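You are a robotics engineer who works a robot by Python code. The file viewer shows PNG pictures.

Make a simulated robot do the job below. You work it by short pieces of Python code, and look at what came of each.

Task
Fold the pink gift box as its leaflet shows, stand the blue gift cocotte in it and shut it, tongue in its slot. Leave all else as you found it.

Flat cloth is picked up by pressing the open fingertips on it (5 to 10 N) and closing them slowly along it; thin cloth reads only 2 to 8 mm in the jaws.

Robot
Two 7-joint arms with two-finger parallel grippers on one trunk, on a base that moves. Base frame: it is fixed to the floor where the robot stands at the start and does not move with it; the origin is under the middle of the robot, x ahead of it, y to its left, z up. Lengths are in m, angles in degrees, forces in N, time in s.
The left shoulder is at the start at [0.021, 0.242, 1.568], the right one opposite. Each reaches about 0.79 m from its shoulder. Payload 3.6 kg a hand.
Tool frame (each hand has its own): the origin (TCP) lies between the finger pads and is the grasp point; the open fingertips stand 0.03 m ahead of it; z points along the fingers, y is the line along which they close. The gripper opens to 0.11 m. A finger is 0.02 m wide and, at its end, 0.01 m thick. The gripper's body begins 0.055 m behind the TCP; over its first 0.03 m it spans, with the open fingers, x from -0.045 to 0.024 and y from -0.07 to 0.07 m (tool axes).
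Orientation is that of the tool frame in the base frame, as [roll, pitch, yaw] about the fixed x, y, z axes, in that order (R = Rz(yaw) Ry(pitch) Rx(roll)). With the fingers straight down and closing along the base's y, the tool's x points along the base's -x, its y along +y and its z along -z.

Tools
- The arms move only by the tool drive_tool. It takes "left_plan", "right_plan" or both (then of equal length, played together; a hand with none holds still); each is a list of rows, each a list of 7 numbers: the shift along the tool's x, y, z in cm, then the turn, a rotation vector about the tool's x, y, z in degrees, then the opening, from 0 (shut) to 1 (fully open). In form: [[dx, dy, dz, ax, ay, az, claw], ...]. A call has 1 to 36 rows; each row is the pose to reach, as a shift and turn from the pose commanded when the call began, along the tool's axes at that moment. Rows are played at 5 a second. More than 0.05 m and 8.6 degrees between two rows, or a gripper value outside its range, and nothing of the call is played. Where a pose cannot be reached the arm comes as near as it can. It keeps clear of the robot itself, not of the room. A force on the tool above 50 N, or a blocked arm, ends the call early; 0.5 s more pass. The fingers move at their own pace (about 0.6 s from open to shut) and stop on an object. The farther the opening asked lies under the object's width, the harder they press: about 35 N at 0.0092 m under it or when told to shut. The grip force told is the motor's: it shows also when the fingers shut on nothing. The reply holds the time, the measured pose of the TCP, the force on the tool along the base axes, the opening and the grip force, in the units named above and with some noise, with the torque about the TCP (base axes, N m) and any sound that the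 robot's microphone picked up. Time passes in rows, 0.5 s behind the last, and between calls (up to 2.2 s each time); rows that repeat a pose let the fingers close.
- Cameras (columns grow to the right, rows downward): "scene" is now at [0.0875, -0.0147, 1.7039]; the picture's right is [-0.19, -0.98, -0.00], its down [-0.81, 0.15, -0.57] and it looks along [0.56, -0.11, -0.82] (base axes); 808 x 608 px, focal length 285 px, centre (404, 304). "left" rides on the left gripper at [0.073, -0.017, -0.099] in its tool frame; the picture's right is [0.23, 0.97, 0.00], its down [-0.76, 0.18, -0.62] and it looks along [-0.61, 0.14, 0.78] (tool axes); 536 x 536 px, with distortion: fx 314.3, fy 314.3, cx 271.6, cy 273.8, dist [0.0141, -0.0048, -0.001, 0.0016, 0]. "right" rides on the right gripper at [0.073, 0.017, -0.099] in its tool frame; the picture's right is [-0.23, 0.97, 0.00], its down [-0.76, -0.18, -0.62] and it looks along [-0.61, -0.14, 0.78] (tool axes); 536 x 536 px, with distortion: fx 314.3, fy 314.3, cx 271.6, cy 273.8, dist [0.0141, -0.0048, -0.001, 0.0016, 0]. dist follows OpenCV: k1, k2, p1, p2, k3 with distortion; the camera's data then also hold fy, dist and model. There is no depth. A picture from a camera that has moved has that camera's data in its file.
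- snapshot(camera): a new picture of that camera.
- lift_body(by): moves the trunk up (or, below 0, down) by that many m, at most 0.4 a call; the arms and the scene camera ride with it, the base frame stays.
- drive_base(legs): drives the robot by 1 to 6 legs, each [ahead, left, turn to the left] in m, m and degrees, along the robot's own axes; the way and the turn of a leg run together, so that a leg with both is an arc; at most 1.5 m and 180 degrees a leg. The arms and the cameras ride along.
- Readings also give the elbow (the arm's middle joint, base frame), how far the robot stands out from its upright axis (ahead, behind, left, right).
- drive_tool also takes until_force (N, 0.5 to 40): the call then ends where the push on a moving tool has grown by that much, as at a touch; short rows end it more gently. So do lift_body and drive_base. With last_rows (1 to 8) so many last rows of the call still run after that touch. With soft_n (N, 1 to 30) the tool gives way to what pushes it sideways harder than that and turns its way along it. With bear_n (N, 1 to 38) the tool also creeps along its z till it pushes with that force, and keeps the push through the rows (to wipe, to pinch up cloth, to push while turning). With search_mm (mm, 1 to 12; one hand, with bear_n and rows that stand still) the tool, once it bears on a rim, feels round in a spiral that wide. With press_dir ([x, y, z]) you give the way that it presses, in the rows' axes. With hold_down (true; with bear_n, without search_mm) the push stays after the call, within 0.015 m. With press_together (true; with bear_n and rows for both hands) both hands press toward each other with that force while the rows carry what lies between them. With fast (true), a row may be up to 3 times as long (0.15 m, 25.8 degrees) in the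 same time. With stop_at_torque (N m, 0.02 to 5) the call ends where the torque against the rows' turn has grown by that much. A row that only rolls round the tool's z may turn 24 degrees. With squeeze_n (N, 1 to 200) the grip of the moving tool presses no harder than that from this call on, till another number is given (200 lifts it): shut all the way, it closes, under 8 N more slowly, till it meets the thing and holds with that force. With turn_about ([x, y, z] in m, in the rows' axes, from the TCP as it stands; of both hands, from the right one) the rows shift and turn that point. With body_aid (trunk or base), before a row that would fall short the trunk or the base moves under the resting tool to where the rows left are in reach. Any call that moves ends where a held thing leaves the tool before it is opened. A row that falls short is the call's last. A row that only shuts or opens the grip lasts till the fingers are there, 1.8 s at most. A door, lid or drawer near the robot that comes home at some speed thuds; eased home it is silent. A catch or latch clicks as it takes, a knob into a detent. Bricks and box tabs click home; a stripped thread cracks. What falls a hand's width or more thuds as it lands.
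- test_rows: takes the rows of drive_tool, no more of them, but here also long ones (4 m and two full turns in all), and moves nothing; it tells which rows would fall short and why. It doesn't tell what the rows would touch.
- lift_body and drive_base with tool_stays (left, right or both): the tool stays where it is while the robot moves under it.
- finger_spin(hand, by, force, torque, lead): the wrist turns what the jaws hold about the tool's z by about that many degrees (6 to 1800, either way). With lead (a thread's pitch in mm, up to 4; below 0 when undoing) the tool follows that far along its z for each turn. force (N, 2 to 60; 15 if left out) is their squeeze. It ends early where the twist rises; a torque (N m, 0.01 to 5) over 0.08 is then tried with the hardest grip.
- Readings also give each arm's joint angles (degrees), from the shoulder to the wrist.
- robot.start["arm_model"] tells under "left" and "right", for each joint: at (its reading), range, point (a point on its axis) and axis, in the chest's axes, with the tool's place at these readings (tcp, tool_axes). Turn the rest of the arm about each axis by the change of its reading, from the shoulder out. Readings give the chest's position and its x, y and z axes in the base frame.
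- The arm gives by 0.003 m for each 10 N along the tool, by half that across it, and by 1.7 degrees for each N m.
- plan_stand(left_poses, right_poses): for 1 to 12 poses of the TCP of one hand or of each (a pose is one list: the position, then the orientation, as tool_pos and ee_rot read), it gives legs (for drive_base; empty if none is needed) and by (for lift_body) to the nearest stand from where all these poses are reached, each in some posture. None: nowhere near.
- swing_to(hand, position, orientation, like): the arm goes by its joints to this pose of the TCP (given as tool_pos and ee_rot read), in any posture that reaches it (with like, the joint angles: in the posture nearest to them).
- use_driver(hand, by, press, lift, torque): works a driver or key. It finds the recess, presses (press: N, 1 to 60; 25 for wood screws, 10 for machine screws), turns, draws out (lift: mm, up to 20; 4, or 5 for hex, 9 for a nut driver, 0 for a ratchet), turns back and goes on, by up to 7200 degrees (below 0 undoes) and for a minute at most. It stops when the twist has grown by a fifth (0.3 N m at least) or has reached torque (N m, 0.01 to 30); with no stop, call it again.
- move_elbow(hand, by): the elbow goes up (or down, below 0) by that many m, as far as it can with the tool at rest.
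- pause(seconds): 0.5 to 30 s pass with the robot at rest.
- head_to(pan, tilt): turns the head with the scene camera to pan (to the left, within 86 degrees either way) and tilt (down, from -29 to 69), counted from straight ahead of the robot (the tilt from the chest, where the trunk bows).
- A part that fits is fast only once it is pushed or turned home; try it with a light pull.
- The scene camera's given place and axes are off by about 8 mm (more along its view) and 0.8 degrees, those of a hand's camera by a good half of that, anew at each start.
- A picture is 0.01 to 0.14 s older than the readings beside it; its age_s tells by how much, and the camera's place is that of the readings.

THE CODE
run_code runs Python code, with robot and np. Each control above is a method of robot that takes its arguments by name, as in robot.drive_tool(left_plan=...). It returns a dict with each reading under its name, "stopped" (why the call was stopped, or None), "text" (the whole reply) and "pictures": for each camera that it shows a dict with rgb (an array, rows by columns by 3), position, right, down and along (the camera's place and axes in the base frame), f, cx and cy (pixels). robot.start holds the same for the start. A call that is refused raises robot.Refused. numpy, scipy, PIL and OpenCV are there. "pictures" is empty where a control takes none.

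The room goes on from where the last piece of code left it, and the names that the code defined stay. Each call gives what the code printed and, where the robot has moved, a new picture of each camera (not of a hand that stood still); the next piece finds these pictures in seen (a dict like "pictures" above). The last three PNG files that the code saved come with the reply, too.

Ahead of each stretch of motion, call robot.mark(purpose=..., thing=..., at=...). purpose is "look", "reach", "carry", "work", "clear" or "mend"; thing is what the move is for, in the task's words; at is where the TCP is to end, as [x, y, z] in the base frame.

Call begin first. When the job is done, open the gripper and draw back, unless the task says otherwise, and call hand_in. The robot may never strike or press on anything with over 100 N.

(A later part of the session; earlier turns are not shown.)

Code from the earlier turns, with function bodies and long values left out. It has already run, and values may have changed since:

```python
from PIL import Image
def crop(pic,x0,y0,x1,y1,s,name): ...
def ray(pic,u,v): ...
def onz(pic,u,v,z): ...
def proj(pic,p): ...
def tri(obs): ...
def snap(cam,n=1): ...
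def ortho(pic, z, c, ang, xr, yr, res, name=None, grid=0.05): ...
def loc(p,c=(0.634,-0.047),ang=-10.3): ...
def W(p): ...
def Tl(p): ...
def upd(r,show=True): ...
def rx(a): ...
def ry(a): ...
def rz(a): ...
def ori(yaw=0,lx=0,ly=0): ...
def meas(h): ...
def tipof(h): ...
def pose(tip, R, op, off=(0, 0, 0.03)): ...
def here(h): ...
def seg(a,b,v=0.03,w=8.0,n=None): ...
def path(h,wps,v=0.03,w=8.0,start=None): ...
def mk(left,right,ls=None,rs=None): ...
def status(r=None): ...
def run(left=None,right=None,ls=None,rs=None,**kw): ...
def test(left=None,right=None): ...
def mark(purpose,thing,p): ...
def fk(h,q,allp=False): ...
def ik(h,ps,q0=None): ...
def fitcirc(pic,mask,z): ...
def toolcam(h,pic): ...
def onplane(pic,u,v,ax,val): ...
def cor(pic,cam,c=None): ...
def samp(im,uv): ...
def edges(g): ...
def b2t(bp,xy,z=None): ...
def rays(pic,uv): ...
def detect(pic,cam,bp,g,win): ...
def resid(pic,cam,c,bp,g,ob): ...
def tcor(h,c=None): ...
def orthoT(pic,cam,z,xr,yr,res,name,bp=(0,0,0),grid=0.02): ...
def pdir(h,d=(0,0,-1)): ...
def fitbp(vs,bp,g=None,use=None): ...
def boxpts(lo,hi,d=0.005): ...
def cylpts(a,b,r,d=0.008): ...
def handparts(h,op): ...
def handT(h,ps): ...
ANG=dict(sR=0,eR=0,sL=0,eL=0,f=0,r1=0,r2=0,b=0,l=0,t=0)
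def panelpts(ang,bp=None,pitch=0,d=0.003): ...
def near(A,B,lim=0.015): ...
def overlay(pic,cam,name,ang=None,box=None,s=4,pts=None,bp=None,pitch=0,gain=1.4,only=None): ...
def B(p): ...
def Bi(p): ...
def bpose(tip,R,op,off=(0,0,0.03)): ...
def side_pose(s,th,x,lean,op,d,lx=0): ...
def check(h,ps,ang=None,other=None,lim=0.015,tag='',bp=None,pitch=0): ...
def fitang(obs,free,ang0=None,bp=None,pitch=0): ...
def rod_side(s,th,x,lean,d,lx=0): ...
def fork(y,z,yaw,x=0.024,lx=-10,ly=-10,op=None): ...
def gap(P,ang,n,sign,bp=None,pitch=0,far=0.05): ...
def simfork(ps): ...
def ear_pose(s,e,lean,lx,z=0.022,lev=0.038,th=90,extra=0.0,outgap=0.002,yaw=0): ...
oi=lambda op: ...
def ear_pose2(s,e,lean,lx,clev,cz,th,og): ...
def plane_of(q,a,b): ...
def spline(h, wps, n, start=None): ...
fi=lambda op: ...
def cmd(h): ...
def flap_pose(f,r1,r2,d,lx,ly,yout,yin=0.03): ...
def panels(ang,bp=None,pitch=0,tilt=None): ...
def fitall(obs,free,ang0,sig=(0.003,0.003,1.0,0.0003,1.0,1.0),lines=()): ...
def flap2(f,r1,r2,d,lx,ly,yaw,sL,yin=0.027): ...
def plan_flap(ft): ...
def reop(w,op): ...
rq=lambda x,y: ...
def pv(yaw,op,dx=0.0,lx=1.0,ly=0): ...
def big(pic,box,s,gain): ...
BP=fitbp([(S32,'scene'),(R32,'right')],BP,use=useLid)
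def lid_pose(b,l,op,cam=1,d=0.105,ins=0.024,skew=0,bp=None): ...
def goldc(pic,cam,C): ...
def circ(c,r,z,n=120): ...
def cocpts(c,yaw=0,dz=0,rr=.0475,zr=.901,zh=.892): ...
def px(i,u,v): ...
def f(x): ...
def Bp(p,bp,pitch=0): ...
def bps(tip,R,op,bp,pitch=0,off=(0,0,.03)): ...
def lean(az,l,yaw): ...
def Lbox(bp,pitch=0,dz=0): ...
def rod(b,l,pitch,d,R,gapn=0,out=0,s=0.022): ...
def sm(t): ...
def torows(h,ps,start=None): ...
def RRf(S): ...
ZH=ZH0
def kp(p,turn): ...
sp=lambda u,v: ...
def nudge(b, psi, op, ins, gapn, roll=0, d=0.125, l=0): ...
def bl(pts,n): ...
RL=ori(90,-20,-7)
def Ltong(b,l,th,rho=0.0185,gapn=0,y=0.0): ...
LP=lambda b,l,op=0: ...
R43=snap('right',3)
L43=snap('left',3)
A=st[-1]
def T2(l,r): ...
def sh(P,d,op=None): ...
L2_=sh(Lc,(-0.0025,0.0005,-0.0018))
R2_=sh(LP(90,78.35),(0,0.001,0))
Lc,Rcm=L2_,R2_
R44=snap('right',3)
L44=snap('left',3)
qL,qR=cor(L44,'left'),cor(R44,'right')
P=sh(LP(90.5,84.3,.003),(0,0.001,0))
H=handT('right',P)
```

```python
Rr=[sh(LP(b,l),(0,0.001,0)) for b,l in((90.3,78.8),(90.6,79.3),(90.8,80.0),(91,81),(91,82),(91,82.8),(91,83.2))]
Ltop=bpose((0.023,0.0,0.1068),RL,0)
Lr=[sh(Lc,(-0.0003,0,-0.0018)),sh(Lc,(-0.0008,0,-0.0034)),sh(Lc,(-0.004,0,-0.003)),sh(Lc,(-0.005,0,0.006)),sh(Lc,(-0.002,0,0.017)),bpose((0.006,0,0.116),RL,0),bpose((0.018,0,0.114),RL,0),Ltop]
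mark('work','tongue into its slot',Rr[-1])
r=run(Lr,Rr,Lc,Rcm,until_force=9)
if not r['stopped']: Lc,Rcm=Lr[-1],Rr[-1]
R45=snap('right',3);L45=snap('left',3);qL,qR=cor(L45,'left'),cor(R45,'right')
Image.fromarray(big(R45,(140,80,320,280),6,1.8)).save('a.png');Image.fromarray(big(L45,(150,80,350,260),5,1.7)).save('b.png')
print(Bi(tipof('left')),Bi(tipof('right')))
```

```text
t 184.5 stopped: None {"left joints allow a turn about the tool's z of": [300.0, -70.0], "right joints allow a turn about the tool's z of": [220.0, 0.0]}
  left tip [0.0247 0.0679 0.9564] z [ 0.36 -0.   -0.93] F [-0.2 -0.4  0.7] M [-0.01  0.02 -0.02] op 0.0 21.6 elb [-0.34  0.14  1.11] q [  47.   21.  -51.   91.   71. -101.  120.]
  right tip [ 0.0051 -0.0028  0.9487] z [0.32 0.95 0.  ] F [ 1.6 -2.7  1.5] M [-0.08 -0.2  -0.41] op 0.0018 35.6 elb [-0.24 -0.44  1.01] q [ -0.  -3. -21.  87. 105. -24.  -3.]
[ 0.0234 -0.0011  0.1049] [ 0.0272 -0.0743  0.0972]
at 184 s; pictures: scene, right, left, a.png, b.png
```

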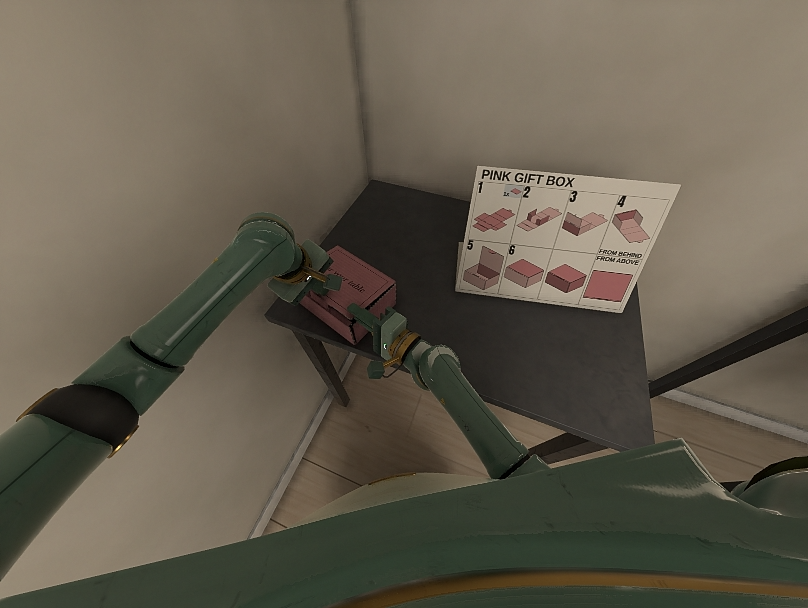

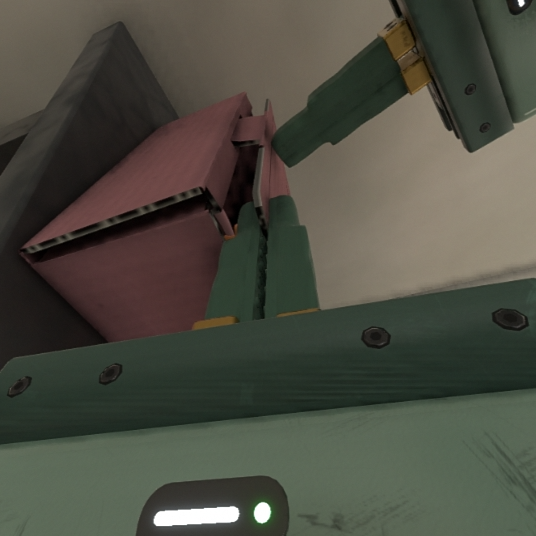

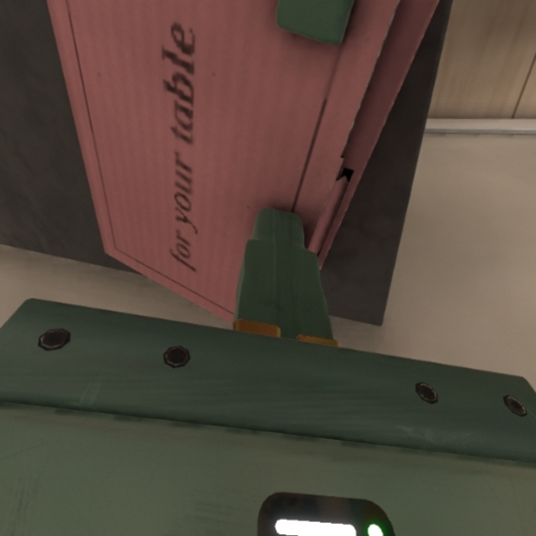

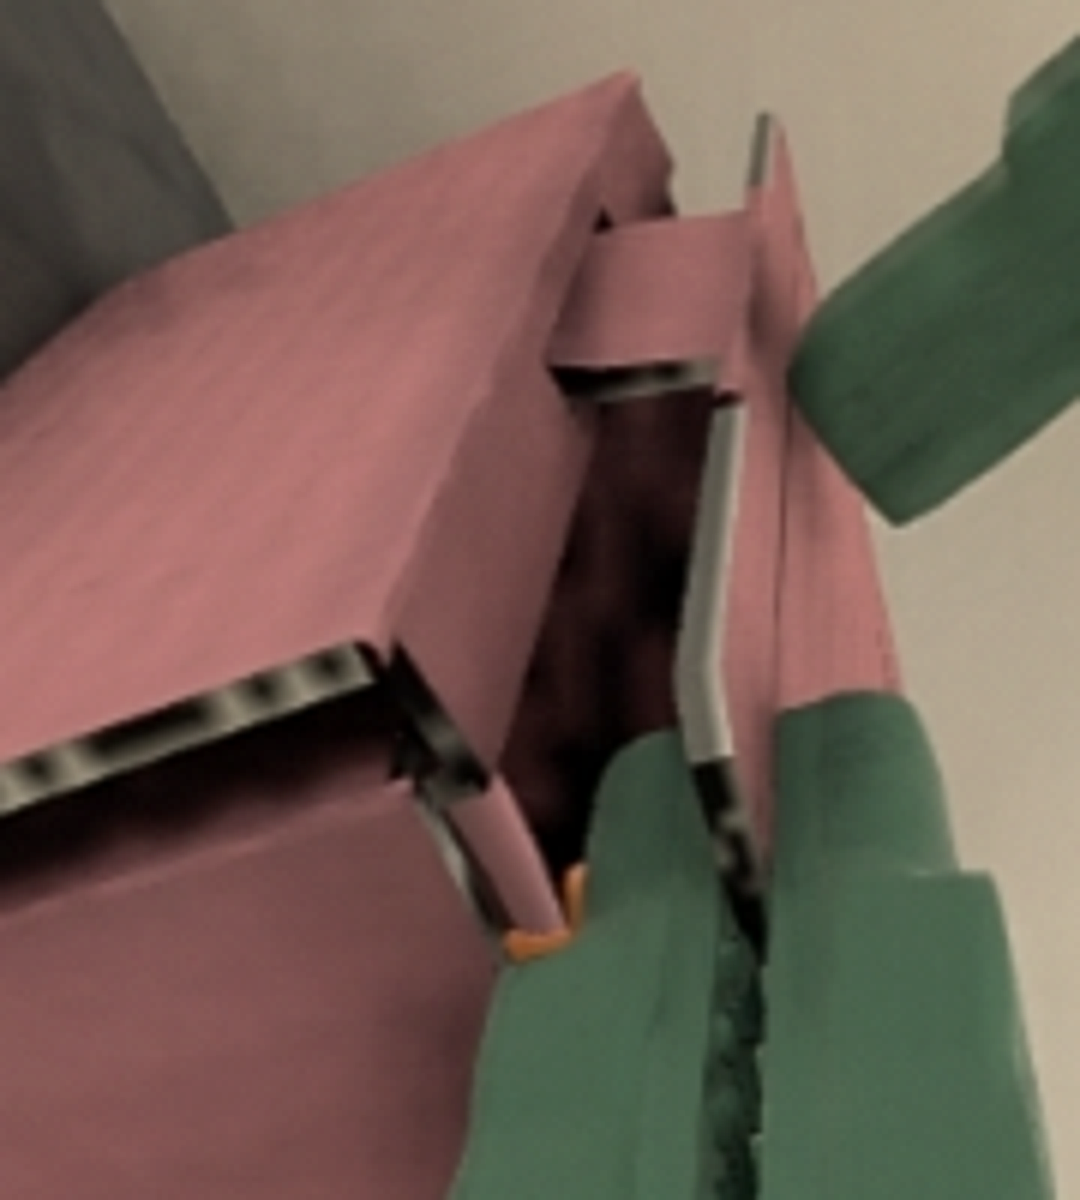

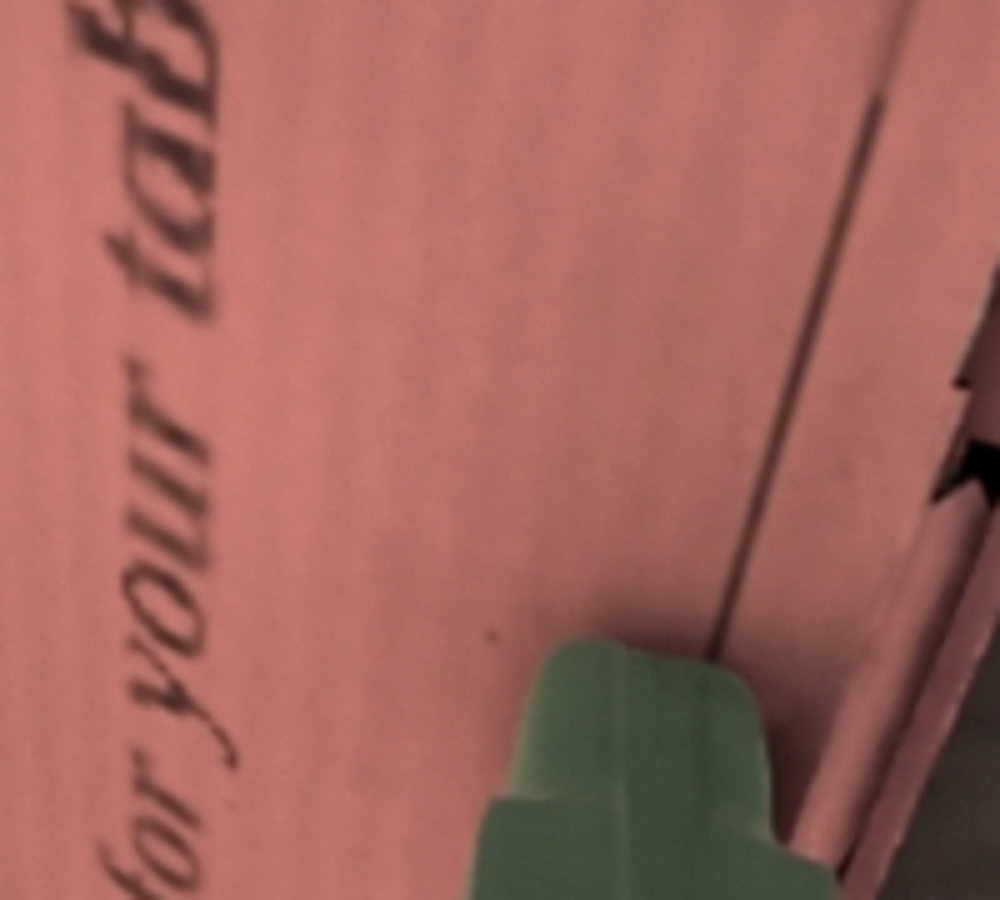

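```python
Ro=sh(Rcm,(0,0,0.0008),0.007)
Rr=[Ro,Ro]+[sh(Ro,(0,-d,0.0005)) for d in (0.008,0.02,0.035,0.05)]
mark('clear','lid of the pink gift box',Rr[-1])
r=run(None,Rr,rs=Rcm)
R46a=snap('right',2)
Lp=sh(Lc,(-0.002,0,-0.021))
mark('work','lid of the pink gift box',Lp)
r=run(seg(Lc,Lp,n=9),None,Lc,until_force=10)
R46=snap('right',3);L46=snap('left',3);S46=snap('scene',3)
Image.fromarray(np.hstack([big(R46a,(120,80,320,320),4,1.8),big(R46,(120,80,320,320),4,1.8)])).save('a.png');Image.fromarray(big(S46,(270,220,430,380),6,1.4)).save('b.png')
print(Bi(tipof('left')),Bi(tipof('right')))
```

```text
t 186.4 stopped: None {"right joints allow a turn about the tool's z of": [220.0, -40.0]}
  left tip [0.0237 0.0674 0.9563] z [ 0.36 -0.   -0.93] F [-0.2  0.5  0.5] M [-0.    0.06 -0.02] op 0.0 21.1 elb [-0.34  0.14  1.11] q [  47.   21.  -51.   91.   71. -101.  120.]
  right tip [-0.0106 -0.0494  0.9524] z [ 0.31  0.95 -0.  ] F [-0.6 -0.2  0.2] M [-0.01  0.01 -0.01] op 0.0074 0.0 elb [-0.26 -0.48  1.  ] q [ -8.   2. -21.  96. 106. -24.  -0.]
t 188.5 stopped: stopped in row 8 (left hand): the force on the tool changed by as much as was asked; the commanded pose now lies on the row's line, as far along as the tool got {"left joints allow a turn about the tool's z of": [300.0, -80.0], 'heard': 'click', 'stopped in row 8 (left hand)': "the force on the tool changed by as much as was asked; the commanded pose now lies on the row's line, as far along as the tool got"}
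  left tip [0.0238 0.0684 0.9466] z [ 0.36 -0.01 -0.93] F [-1.2  0.3  2.9] M [-0.05  0.09 -0.02] op 0.0 21.3 elb [-0.33  0.14  1.11] q [  46.   21.  -51.   90.   70. -100.  119.]
  right tip [-0.0109 -0.0493  0.9528] z [0.31 0.95 0.  ] F [-0.1 -0.6  0.5] M [-0.    0.01  0.01] op 0.0074 0.0 elb [-0.26 -0.48  1.  ] q [ -8.   2. -21.  96. 106. -24.  -1.]
[ 0.0224 -0.0009  0.0951] [ 0.0268 -0.1234  0.1013]
at 189 s; pictures: scene, right, left, a.png, b.png
```

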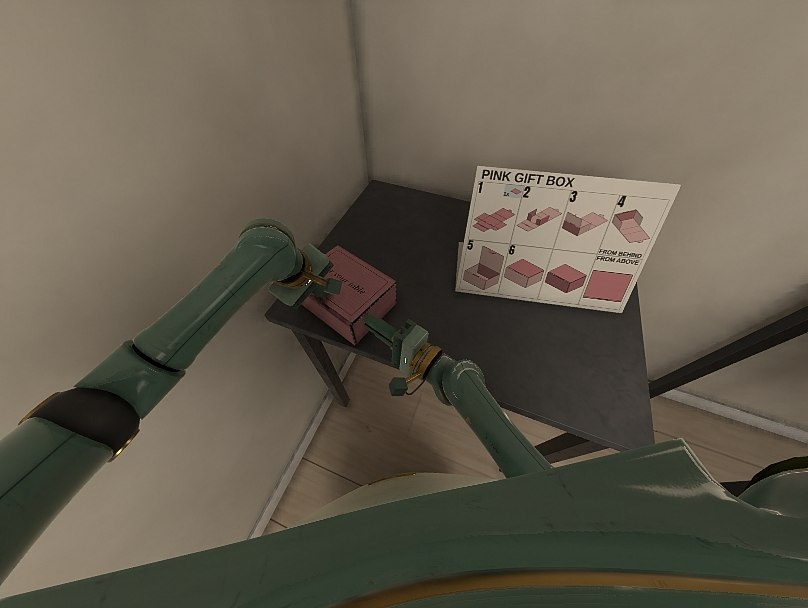

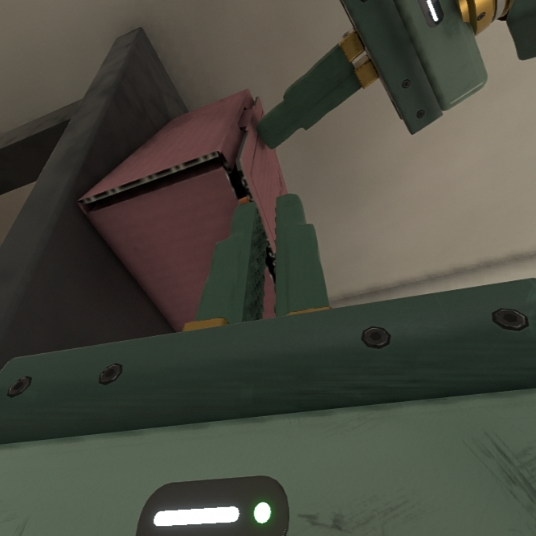

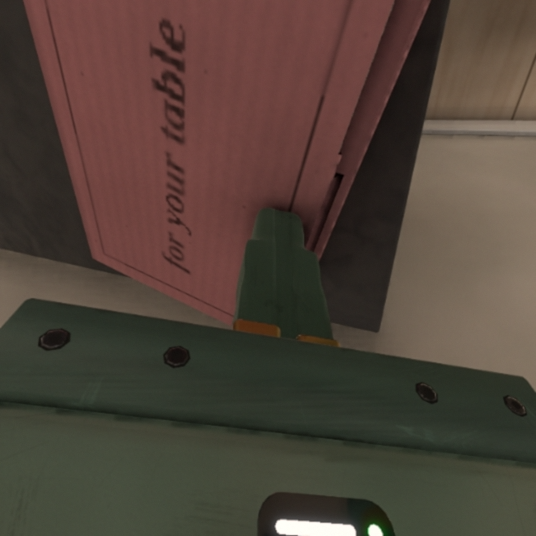

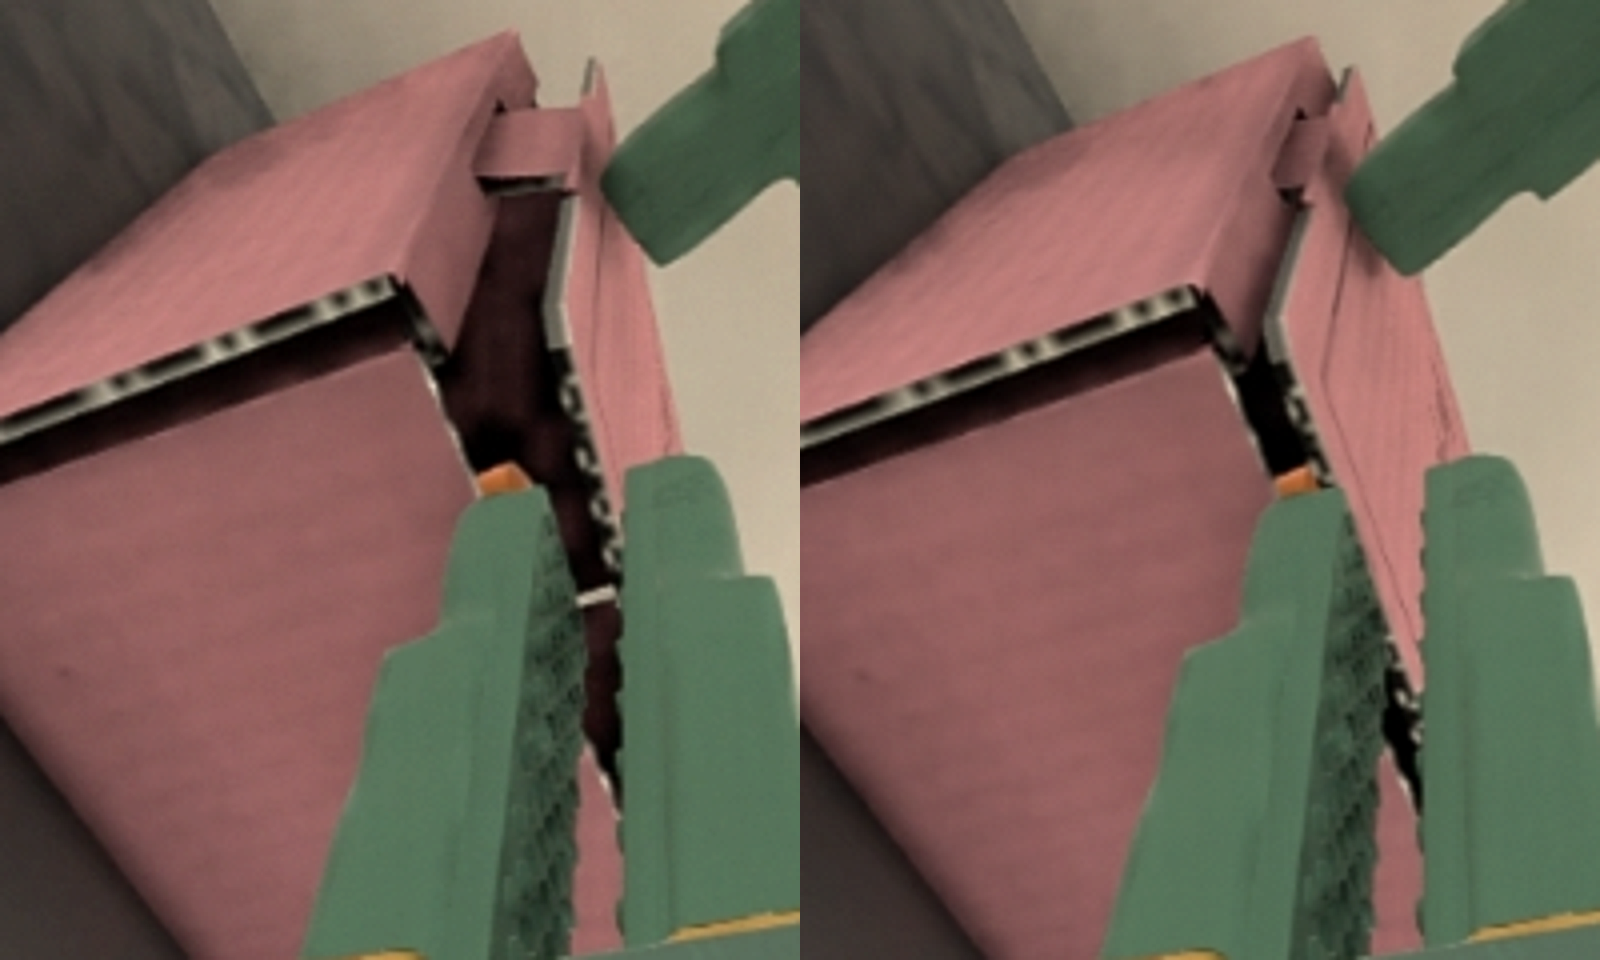

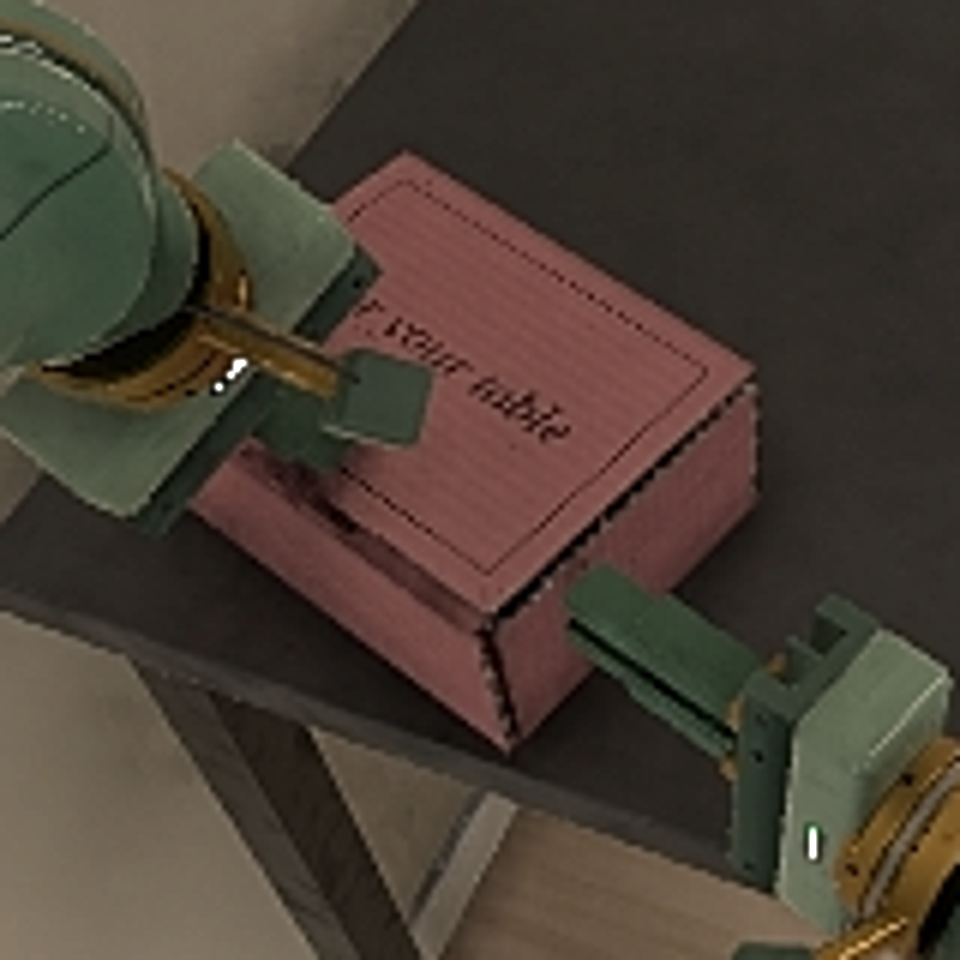

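```python
qL,qR=cor(L46,'left'),cor(R46,'right')
Image.fromarray(np.hstack([big(R46,(215,85,285,185),10,1.8),big(L46,(295,135,365,235),10,1.8)])).save('a.png')
p,e=tri([(qL,340.5,154),(qR,248,130.8)]);print('notch top',Bi(p),e)
p,e=tri([(qL,345,176),(qR,239,126.5)]);print('slot front R',Bi(p),e)
print(r['text'])
```

```text
notch top [ 0.0058 -0.0417  0.0924] [0.0001, 0.0001]
slot front R [ 0.0024 -0.0318  0.0864] [0.0009, 0.0009]
time: 188.5
left_tool_pos: [0.6591, 0.0181, 0.9746]
left_ee_rot: [-160.1, 6.6, -118.8]
left_ft_force: [-1.1, 0.5, 2.9]
left_moment: [-0.03, 0.1, -0.02]
left_opening: 0.0
left_finger_force: 21.3
left_joint angles: [45.8, 21.0, -51.2, 90.4, 69.6, -99.6, 119.0]
left_elbow: [0.3315, 0.1512, 1.1083]
right_tool_pos: [0.6002, -0.1199, 0.9528]
right_ee_rot: [90.0, -5.7, 151.5]
right_ft_force: [-0.2, -0.6, 0.5]
right_moment: [0.0, 0.01, 0.01]
right_opening: 0.0074
right_finger_force: 0.0
right_joint angles: [-7.6, 2.0, -20.7, 96.4, 105.9, -24.5, -0.6]
right_elbow: [0.2951, -0.4742, 1.0046]
left joints allow a turn about the tool's z of: [300.0, -80.0]
trunk travel left (down, up): [-0.43, 0.333]
robot x, y, heading: [0.2033, -0.2493, 20.4]
stands out: [0.553, 0.316, 0.408, 0.302]
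chest position: [0.2223, -0.2425, 1.318]
chest axes: [[0.9384, 0.3411, -0.056], [-0.3416, 0.9398, 0.0], [0.0526, 0.0191, 0.9984]]
head pan, tilt: [-10.8, 55.5]
heard: click
stopped in row 8 (left hand): the force on the tool changed by as much as was asked; the commanded pose now lies on the row's line, as far along as the tool got
at 189 s; pictures: a.png
```

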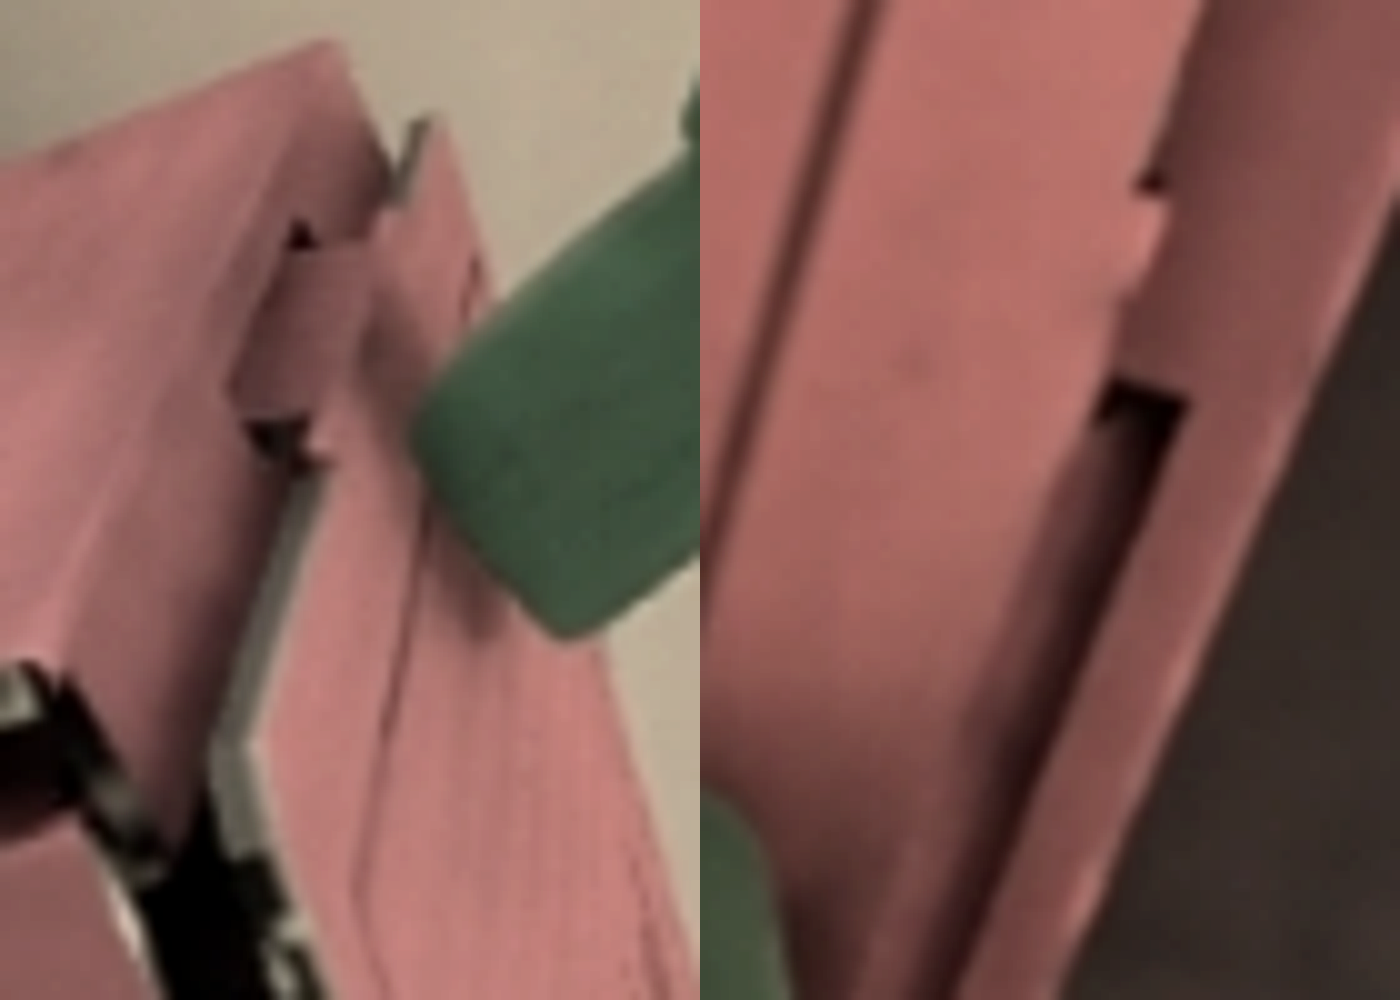

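```python
lc=cmd('left');Lp=sh(lc,(-0.0005,0,-0.0085))
r=run(seg(lc,Lp,n=6),None,lc,until_force=17)
R47=snap('right',3);L47=snap('left',3)
Image.fromarray(np.hstack([big(R46,(205,85,285,205),8,1.8),big(R47,(205,85,285,205),8,1.8)])).save('a.png')
print(Bi(tipof('left')))
```

```text
t 190.1 stopped: None {"left joints allow a turn about the tool's z of": [300.0, -80.0]}
  left tip [0.0226 0.0688 0.9415] z [ 0.36 -0.   -0.93] F [-1.6 -0.3 11. ] M [-0.06  0.06  0.  ] op 0.0 21.1 elb [-0.33  0.14  1.11] q [ 45.  21. -51.  90.  69. -98. 118.]
  right tip [-0.0114 -0.0506  0.9526] z [0.31 0.95 0.  ] F [-0.7 -0.7  0.1] M [-0.02 -0.    0.  ] op 0.0074 0.0 elb [-0.26 -0.48  1.  ] q [ -8.   2. -21.  96. 106. -25.  -1.]
[ 0.0212 -0.0008  0.09  ]
at 190 s; pictures: scene, left, a.png
```

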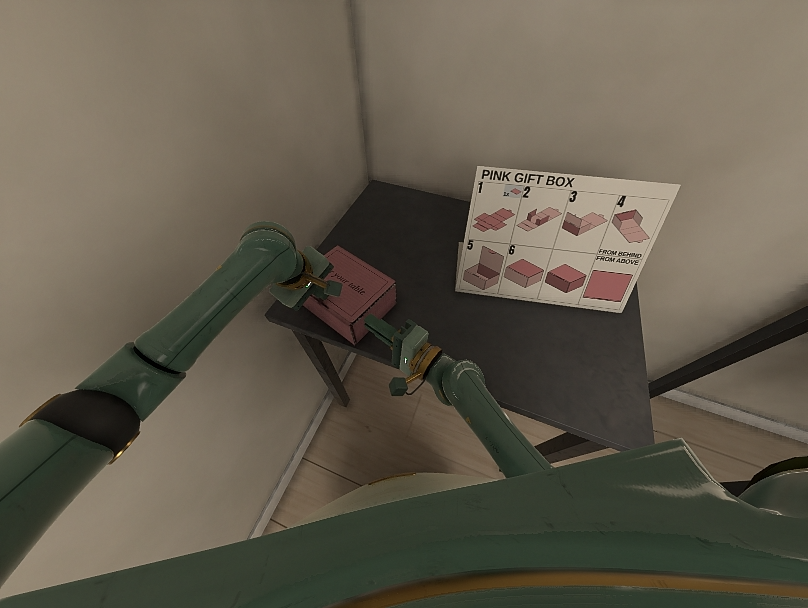

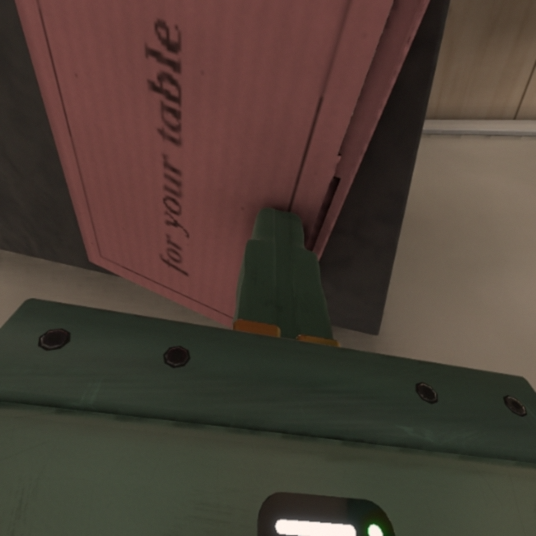

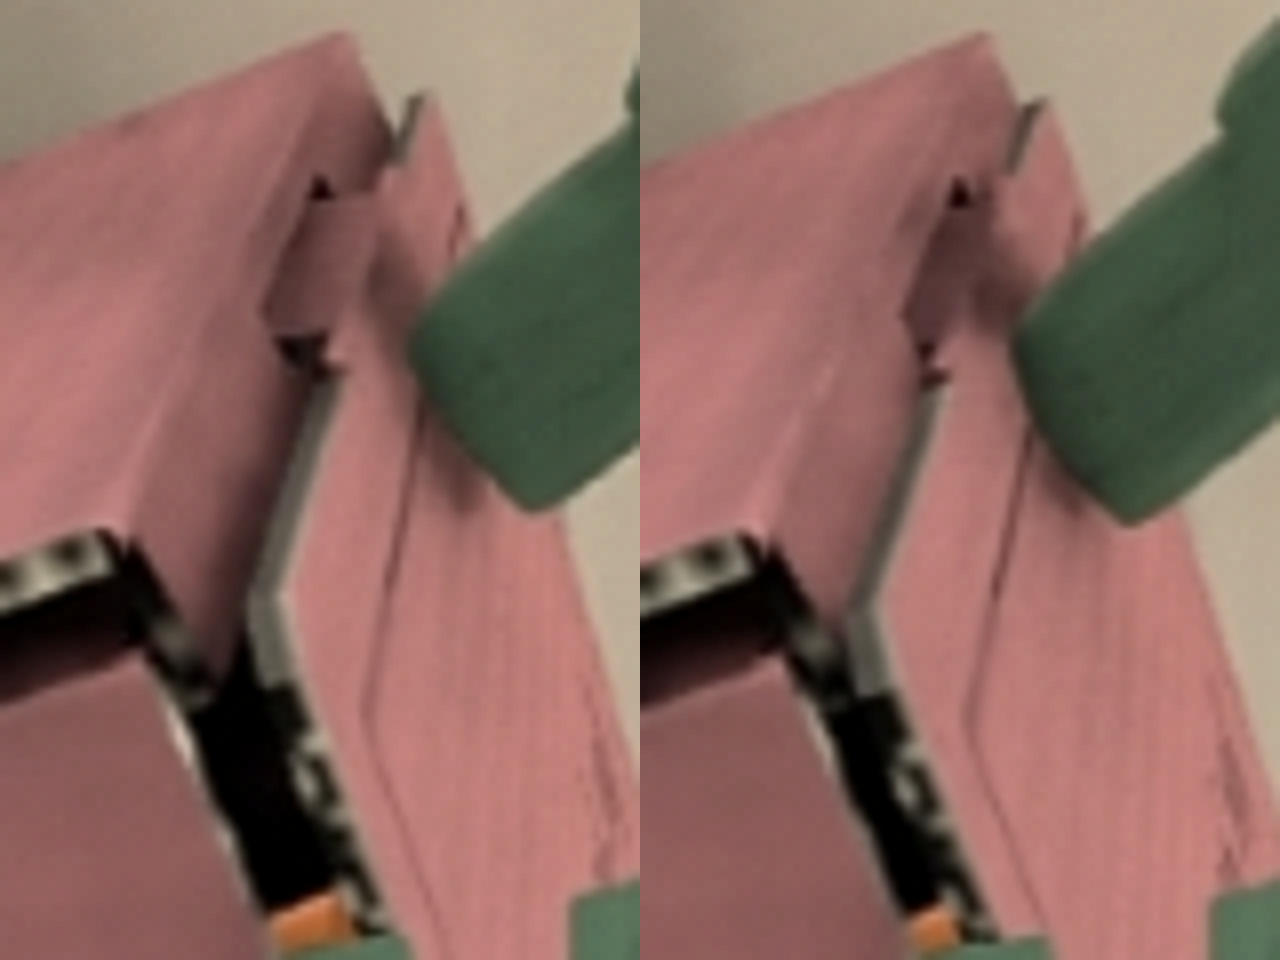

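```python
Lf=bpose((-0.012,-0.012,0.195),ori(90,-20,-14),0.11)
Lr=[sh(Lp,(0,0,0.004)),sh(Lp,(0,0,0.012)),sh(Lp,(-0.002,0,0.028))]
Lr+=spline('left',[Lf],5,start=Lr[-1])
print(ik('left',Lf))
if ik('left',Lf)[2][1]<=0.185:
    mark('clear','pink gift box',Lf)
    r=run(Lr,None,Lp)
R48=snap('right',3);L48=snap('left',3);S48=snap('scene',4)
Image.fromarray(np.hstack([big(R47,(205,85,285,205),8,1.8),big(R48,(205,85,285,205),8,1.8)])).save('a.png');Image.fromarray(big(S48,(270,220,430,380),6,1.4)).save('b.png')
```

```text
(array([  54.,   28.,  -54.,  110.,   82., -119.,  139.]), 0.0, array([-0.34,  0.18,  1.15]), array([-0.1 ,  0.05,  1.25]))
t 192.2 stopped: None {"left joints allow a turn about the tool's z of": [310.0, -30.0]}
  left tip [-0.0118  0.0686  1.0484] z [ 0.4   0.11 -0.91] F [ 0.3 -0.2  0.2] M [ 0.   -0.02 -0.01] op 0.1099 0.0 elb [-0.34  0.17  1.14] q [  53.   27.  -52.  110.   82. -122.  140.]
  right tip [-0.0116 -0.0502  0.9523] z [0.31 0.95 0.  ] F [-0.8  0.3  0.2] M [ 0.02 -0.02 -0.01] op 0.0074 0.0 elb [-0.26 -0.48  1.  ] q [ -8.   2. -21.  96. 106. -25.  -1.]
at 192 s; pictures: scene, left, a.png, b.png
```

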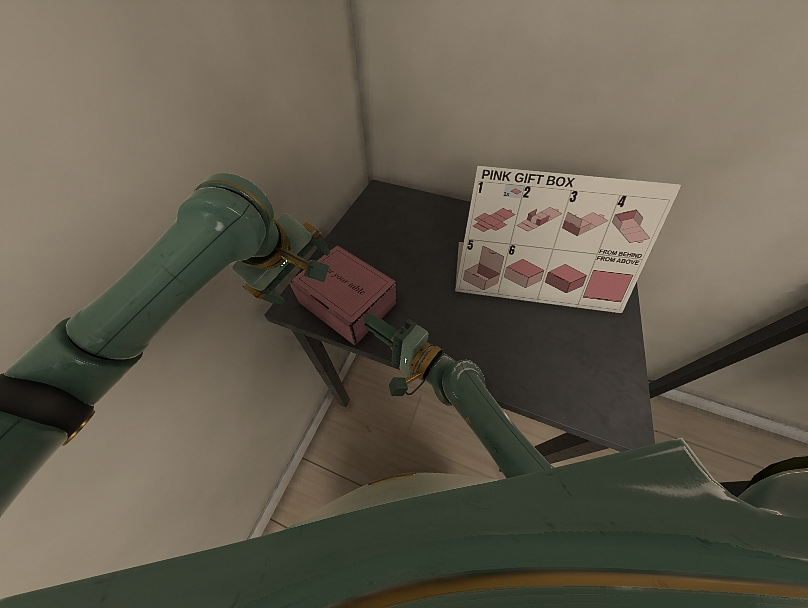

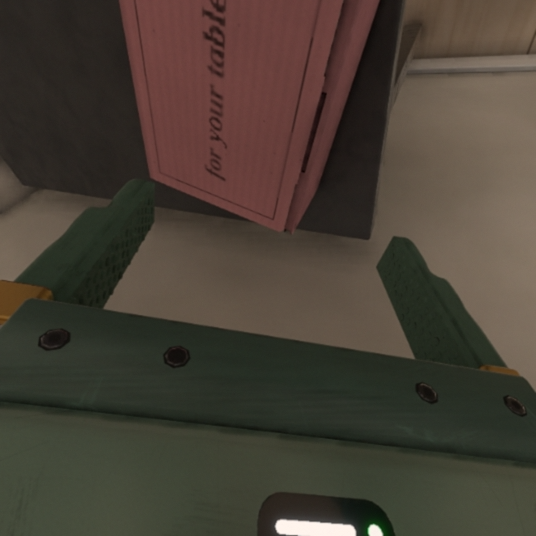

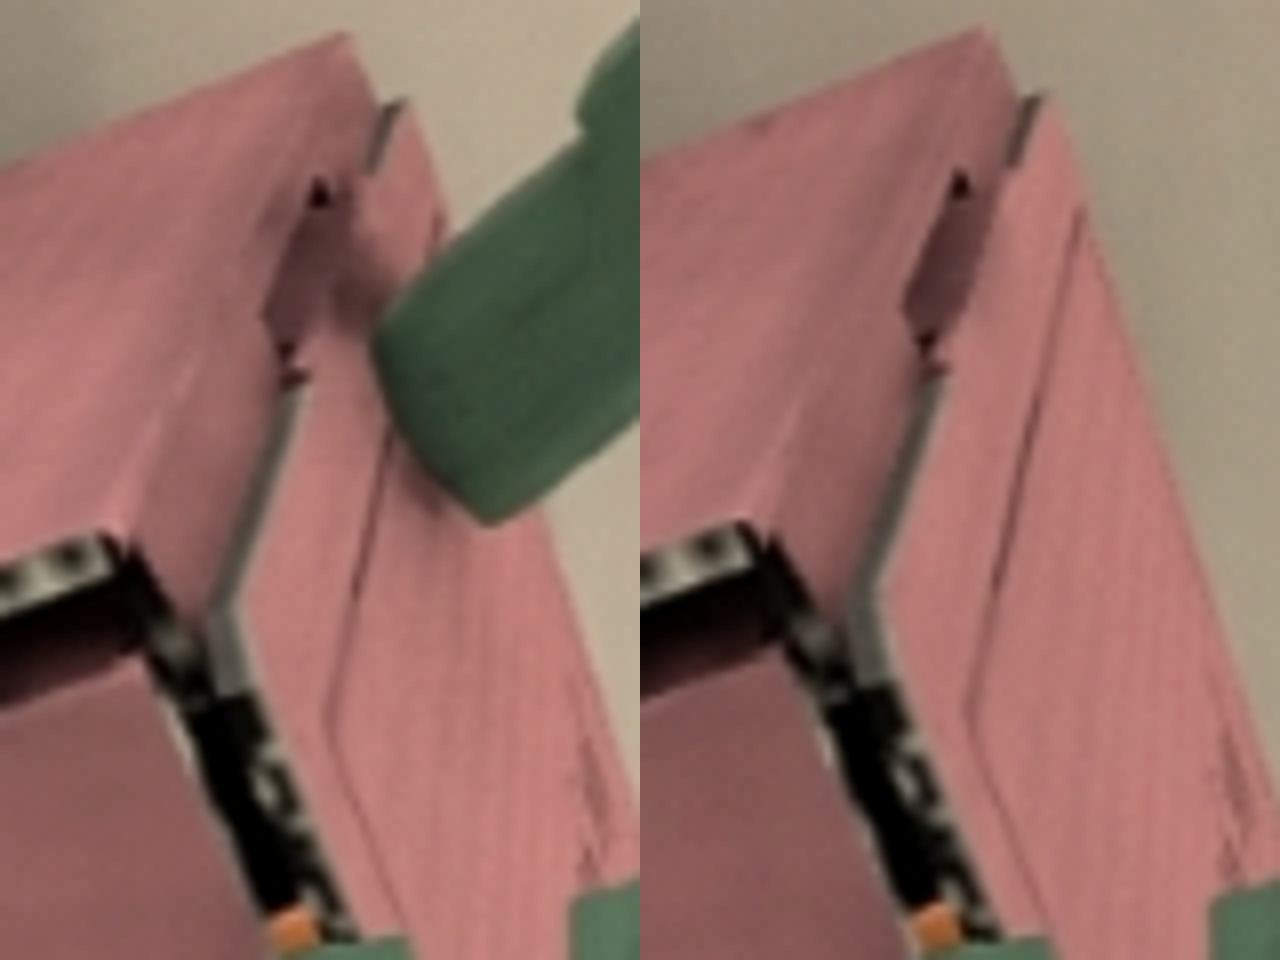

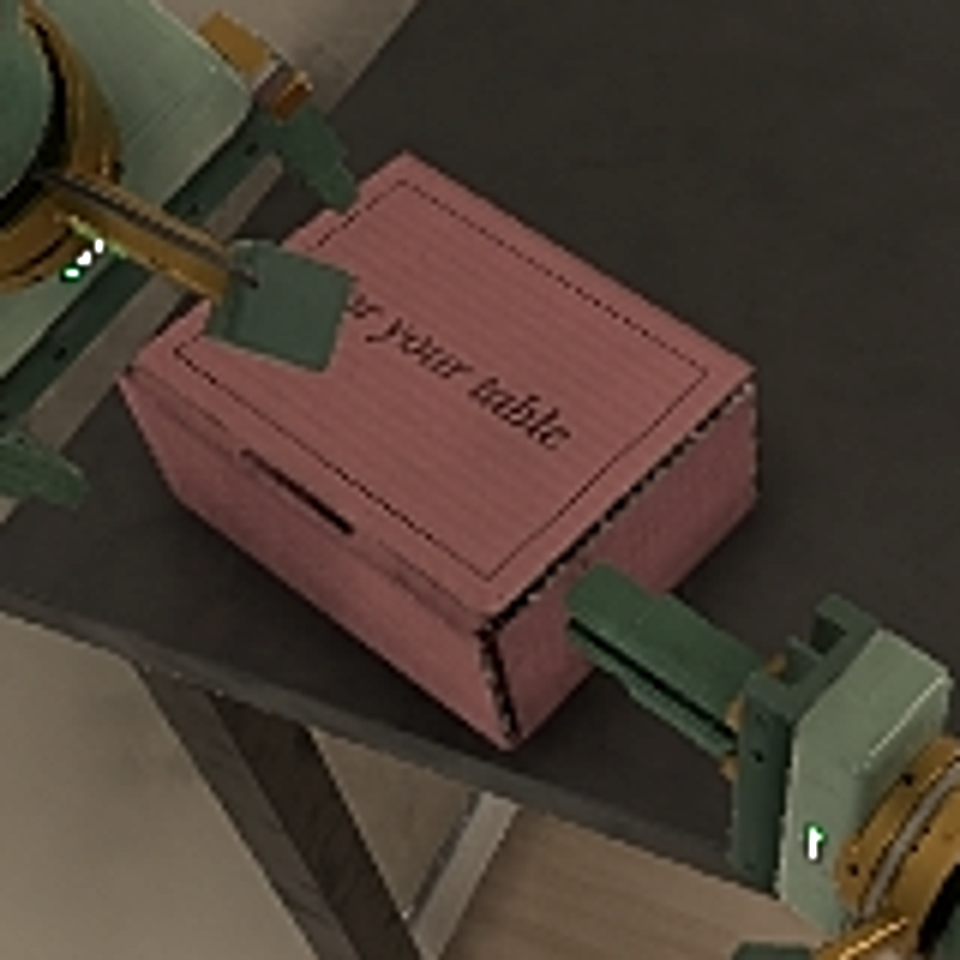

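```python
rc=here('right');Rf=sh(rc,(0.025,-0.075,0.06),0.11)
Rr=spline('right',[Rf],6)
t=robot.test_rows(**mk(None,Rr))['text'];print(t)
if 'every row is in reach' in t:
    mark('clear','pink gift box',Rf);r=run(None,Rr)
R49=snap('right',3);S49=snap('scene',4)
bpf=np.r_[B((-0.0016,-0.0026,0))[:2],BP[2]];Af=dict(ANG,b=90,l=90,t=90)
LF=np.array([[0.2055,-0.203,.85],[0.283,-0.624,.85],[0.42,-0.587,1.11],[0.355,-0.175,1.11]]);pts=np.vstack([np.linspace(a,b,200) for a,b in zip(LF,np.roll(LF,-1,0))])
overlay(S49,'scene','a.png',Af,(250,150,700,420),3,pts=pts,bp=bpf,gain=1.2,only=['sR','sL','f','l'])
overlay(R49,'right','b.png',Af,(100,40,360,330),4,bp=bpf,gain=1.7,only=['sR','f','l'])
```

```text
every row is in reach
t 194.4 stopped: None {"right joints allow a turn about the tool's z of": [220.0, -190.0]}
  left tip [-0.0116  0.0684  1.0481] z [ 0.4   0.11 -0.91] F [-0.  -0.4  0.4] M [-0.    0.01 -0.02] op 0.1099 0.2 elb [-0.34  0.17  1.14] q [  53.   27.  -52.  110.   82. -122.  140.]
  right tip [-0.0095 -0.1299  1.0104] z [0.31 0.95 0.  ] F [0.7 0.  0.7] M [-0.02  0.03  0.01] op 0.1095 0.1 elb [-0.24 -0.58  1.02] q [-15.  20. -21. 117.  93. -17.  22.]
at 194 s; pictures: scene, right, a.png, b.png
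```

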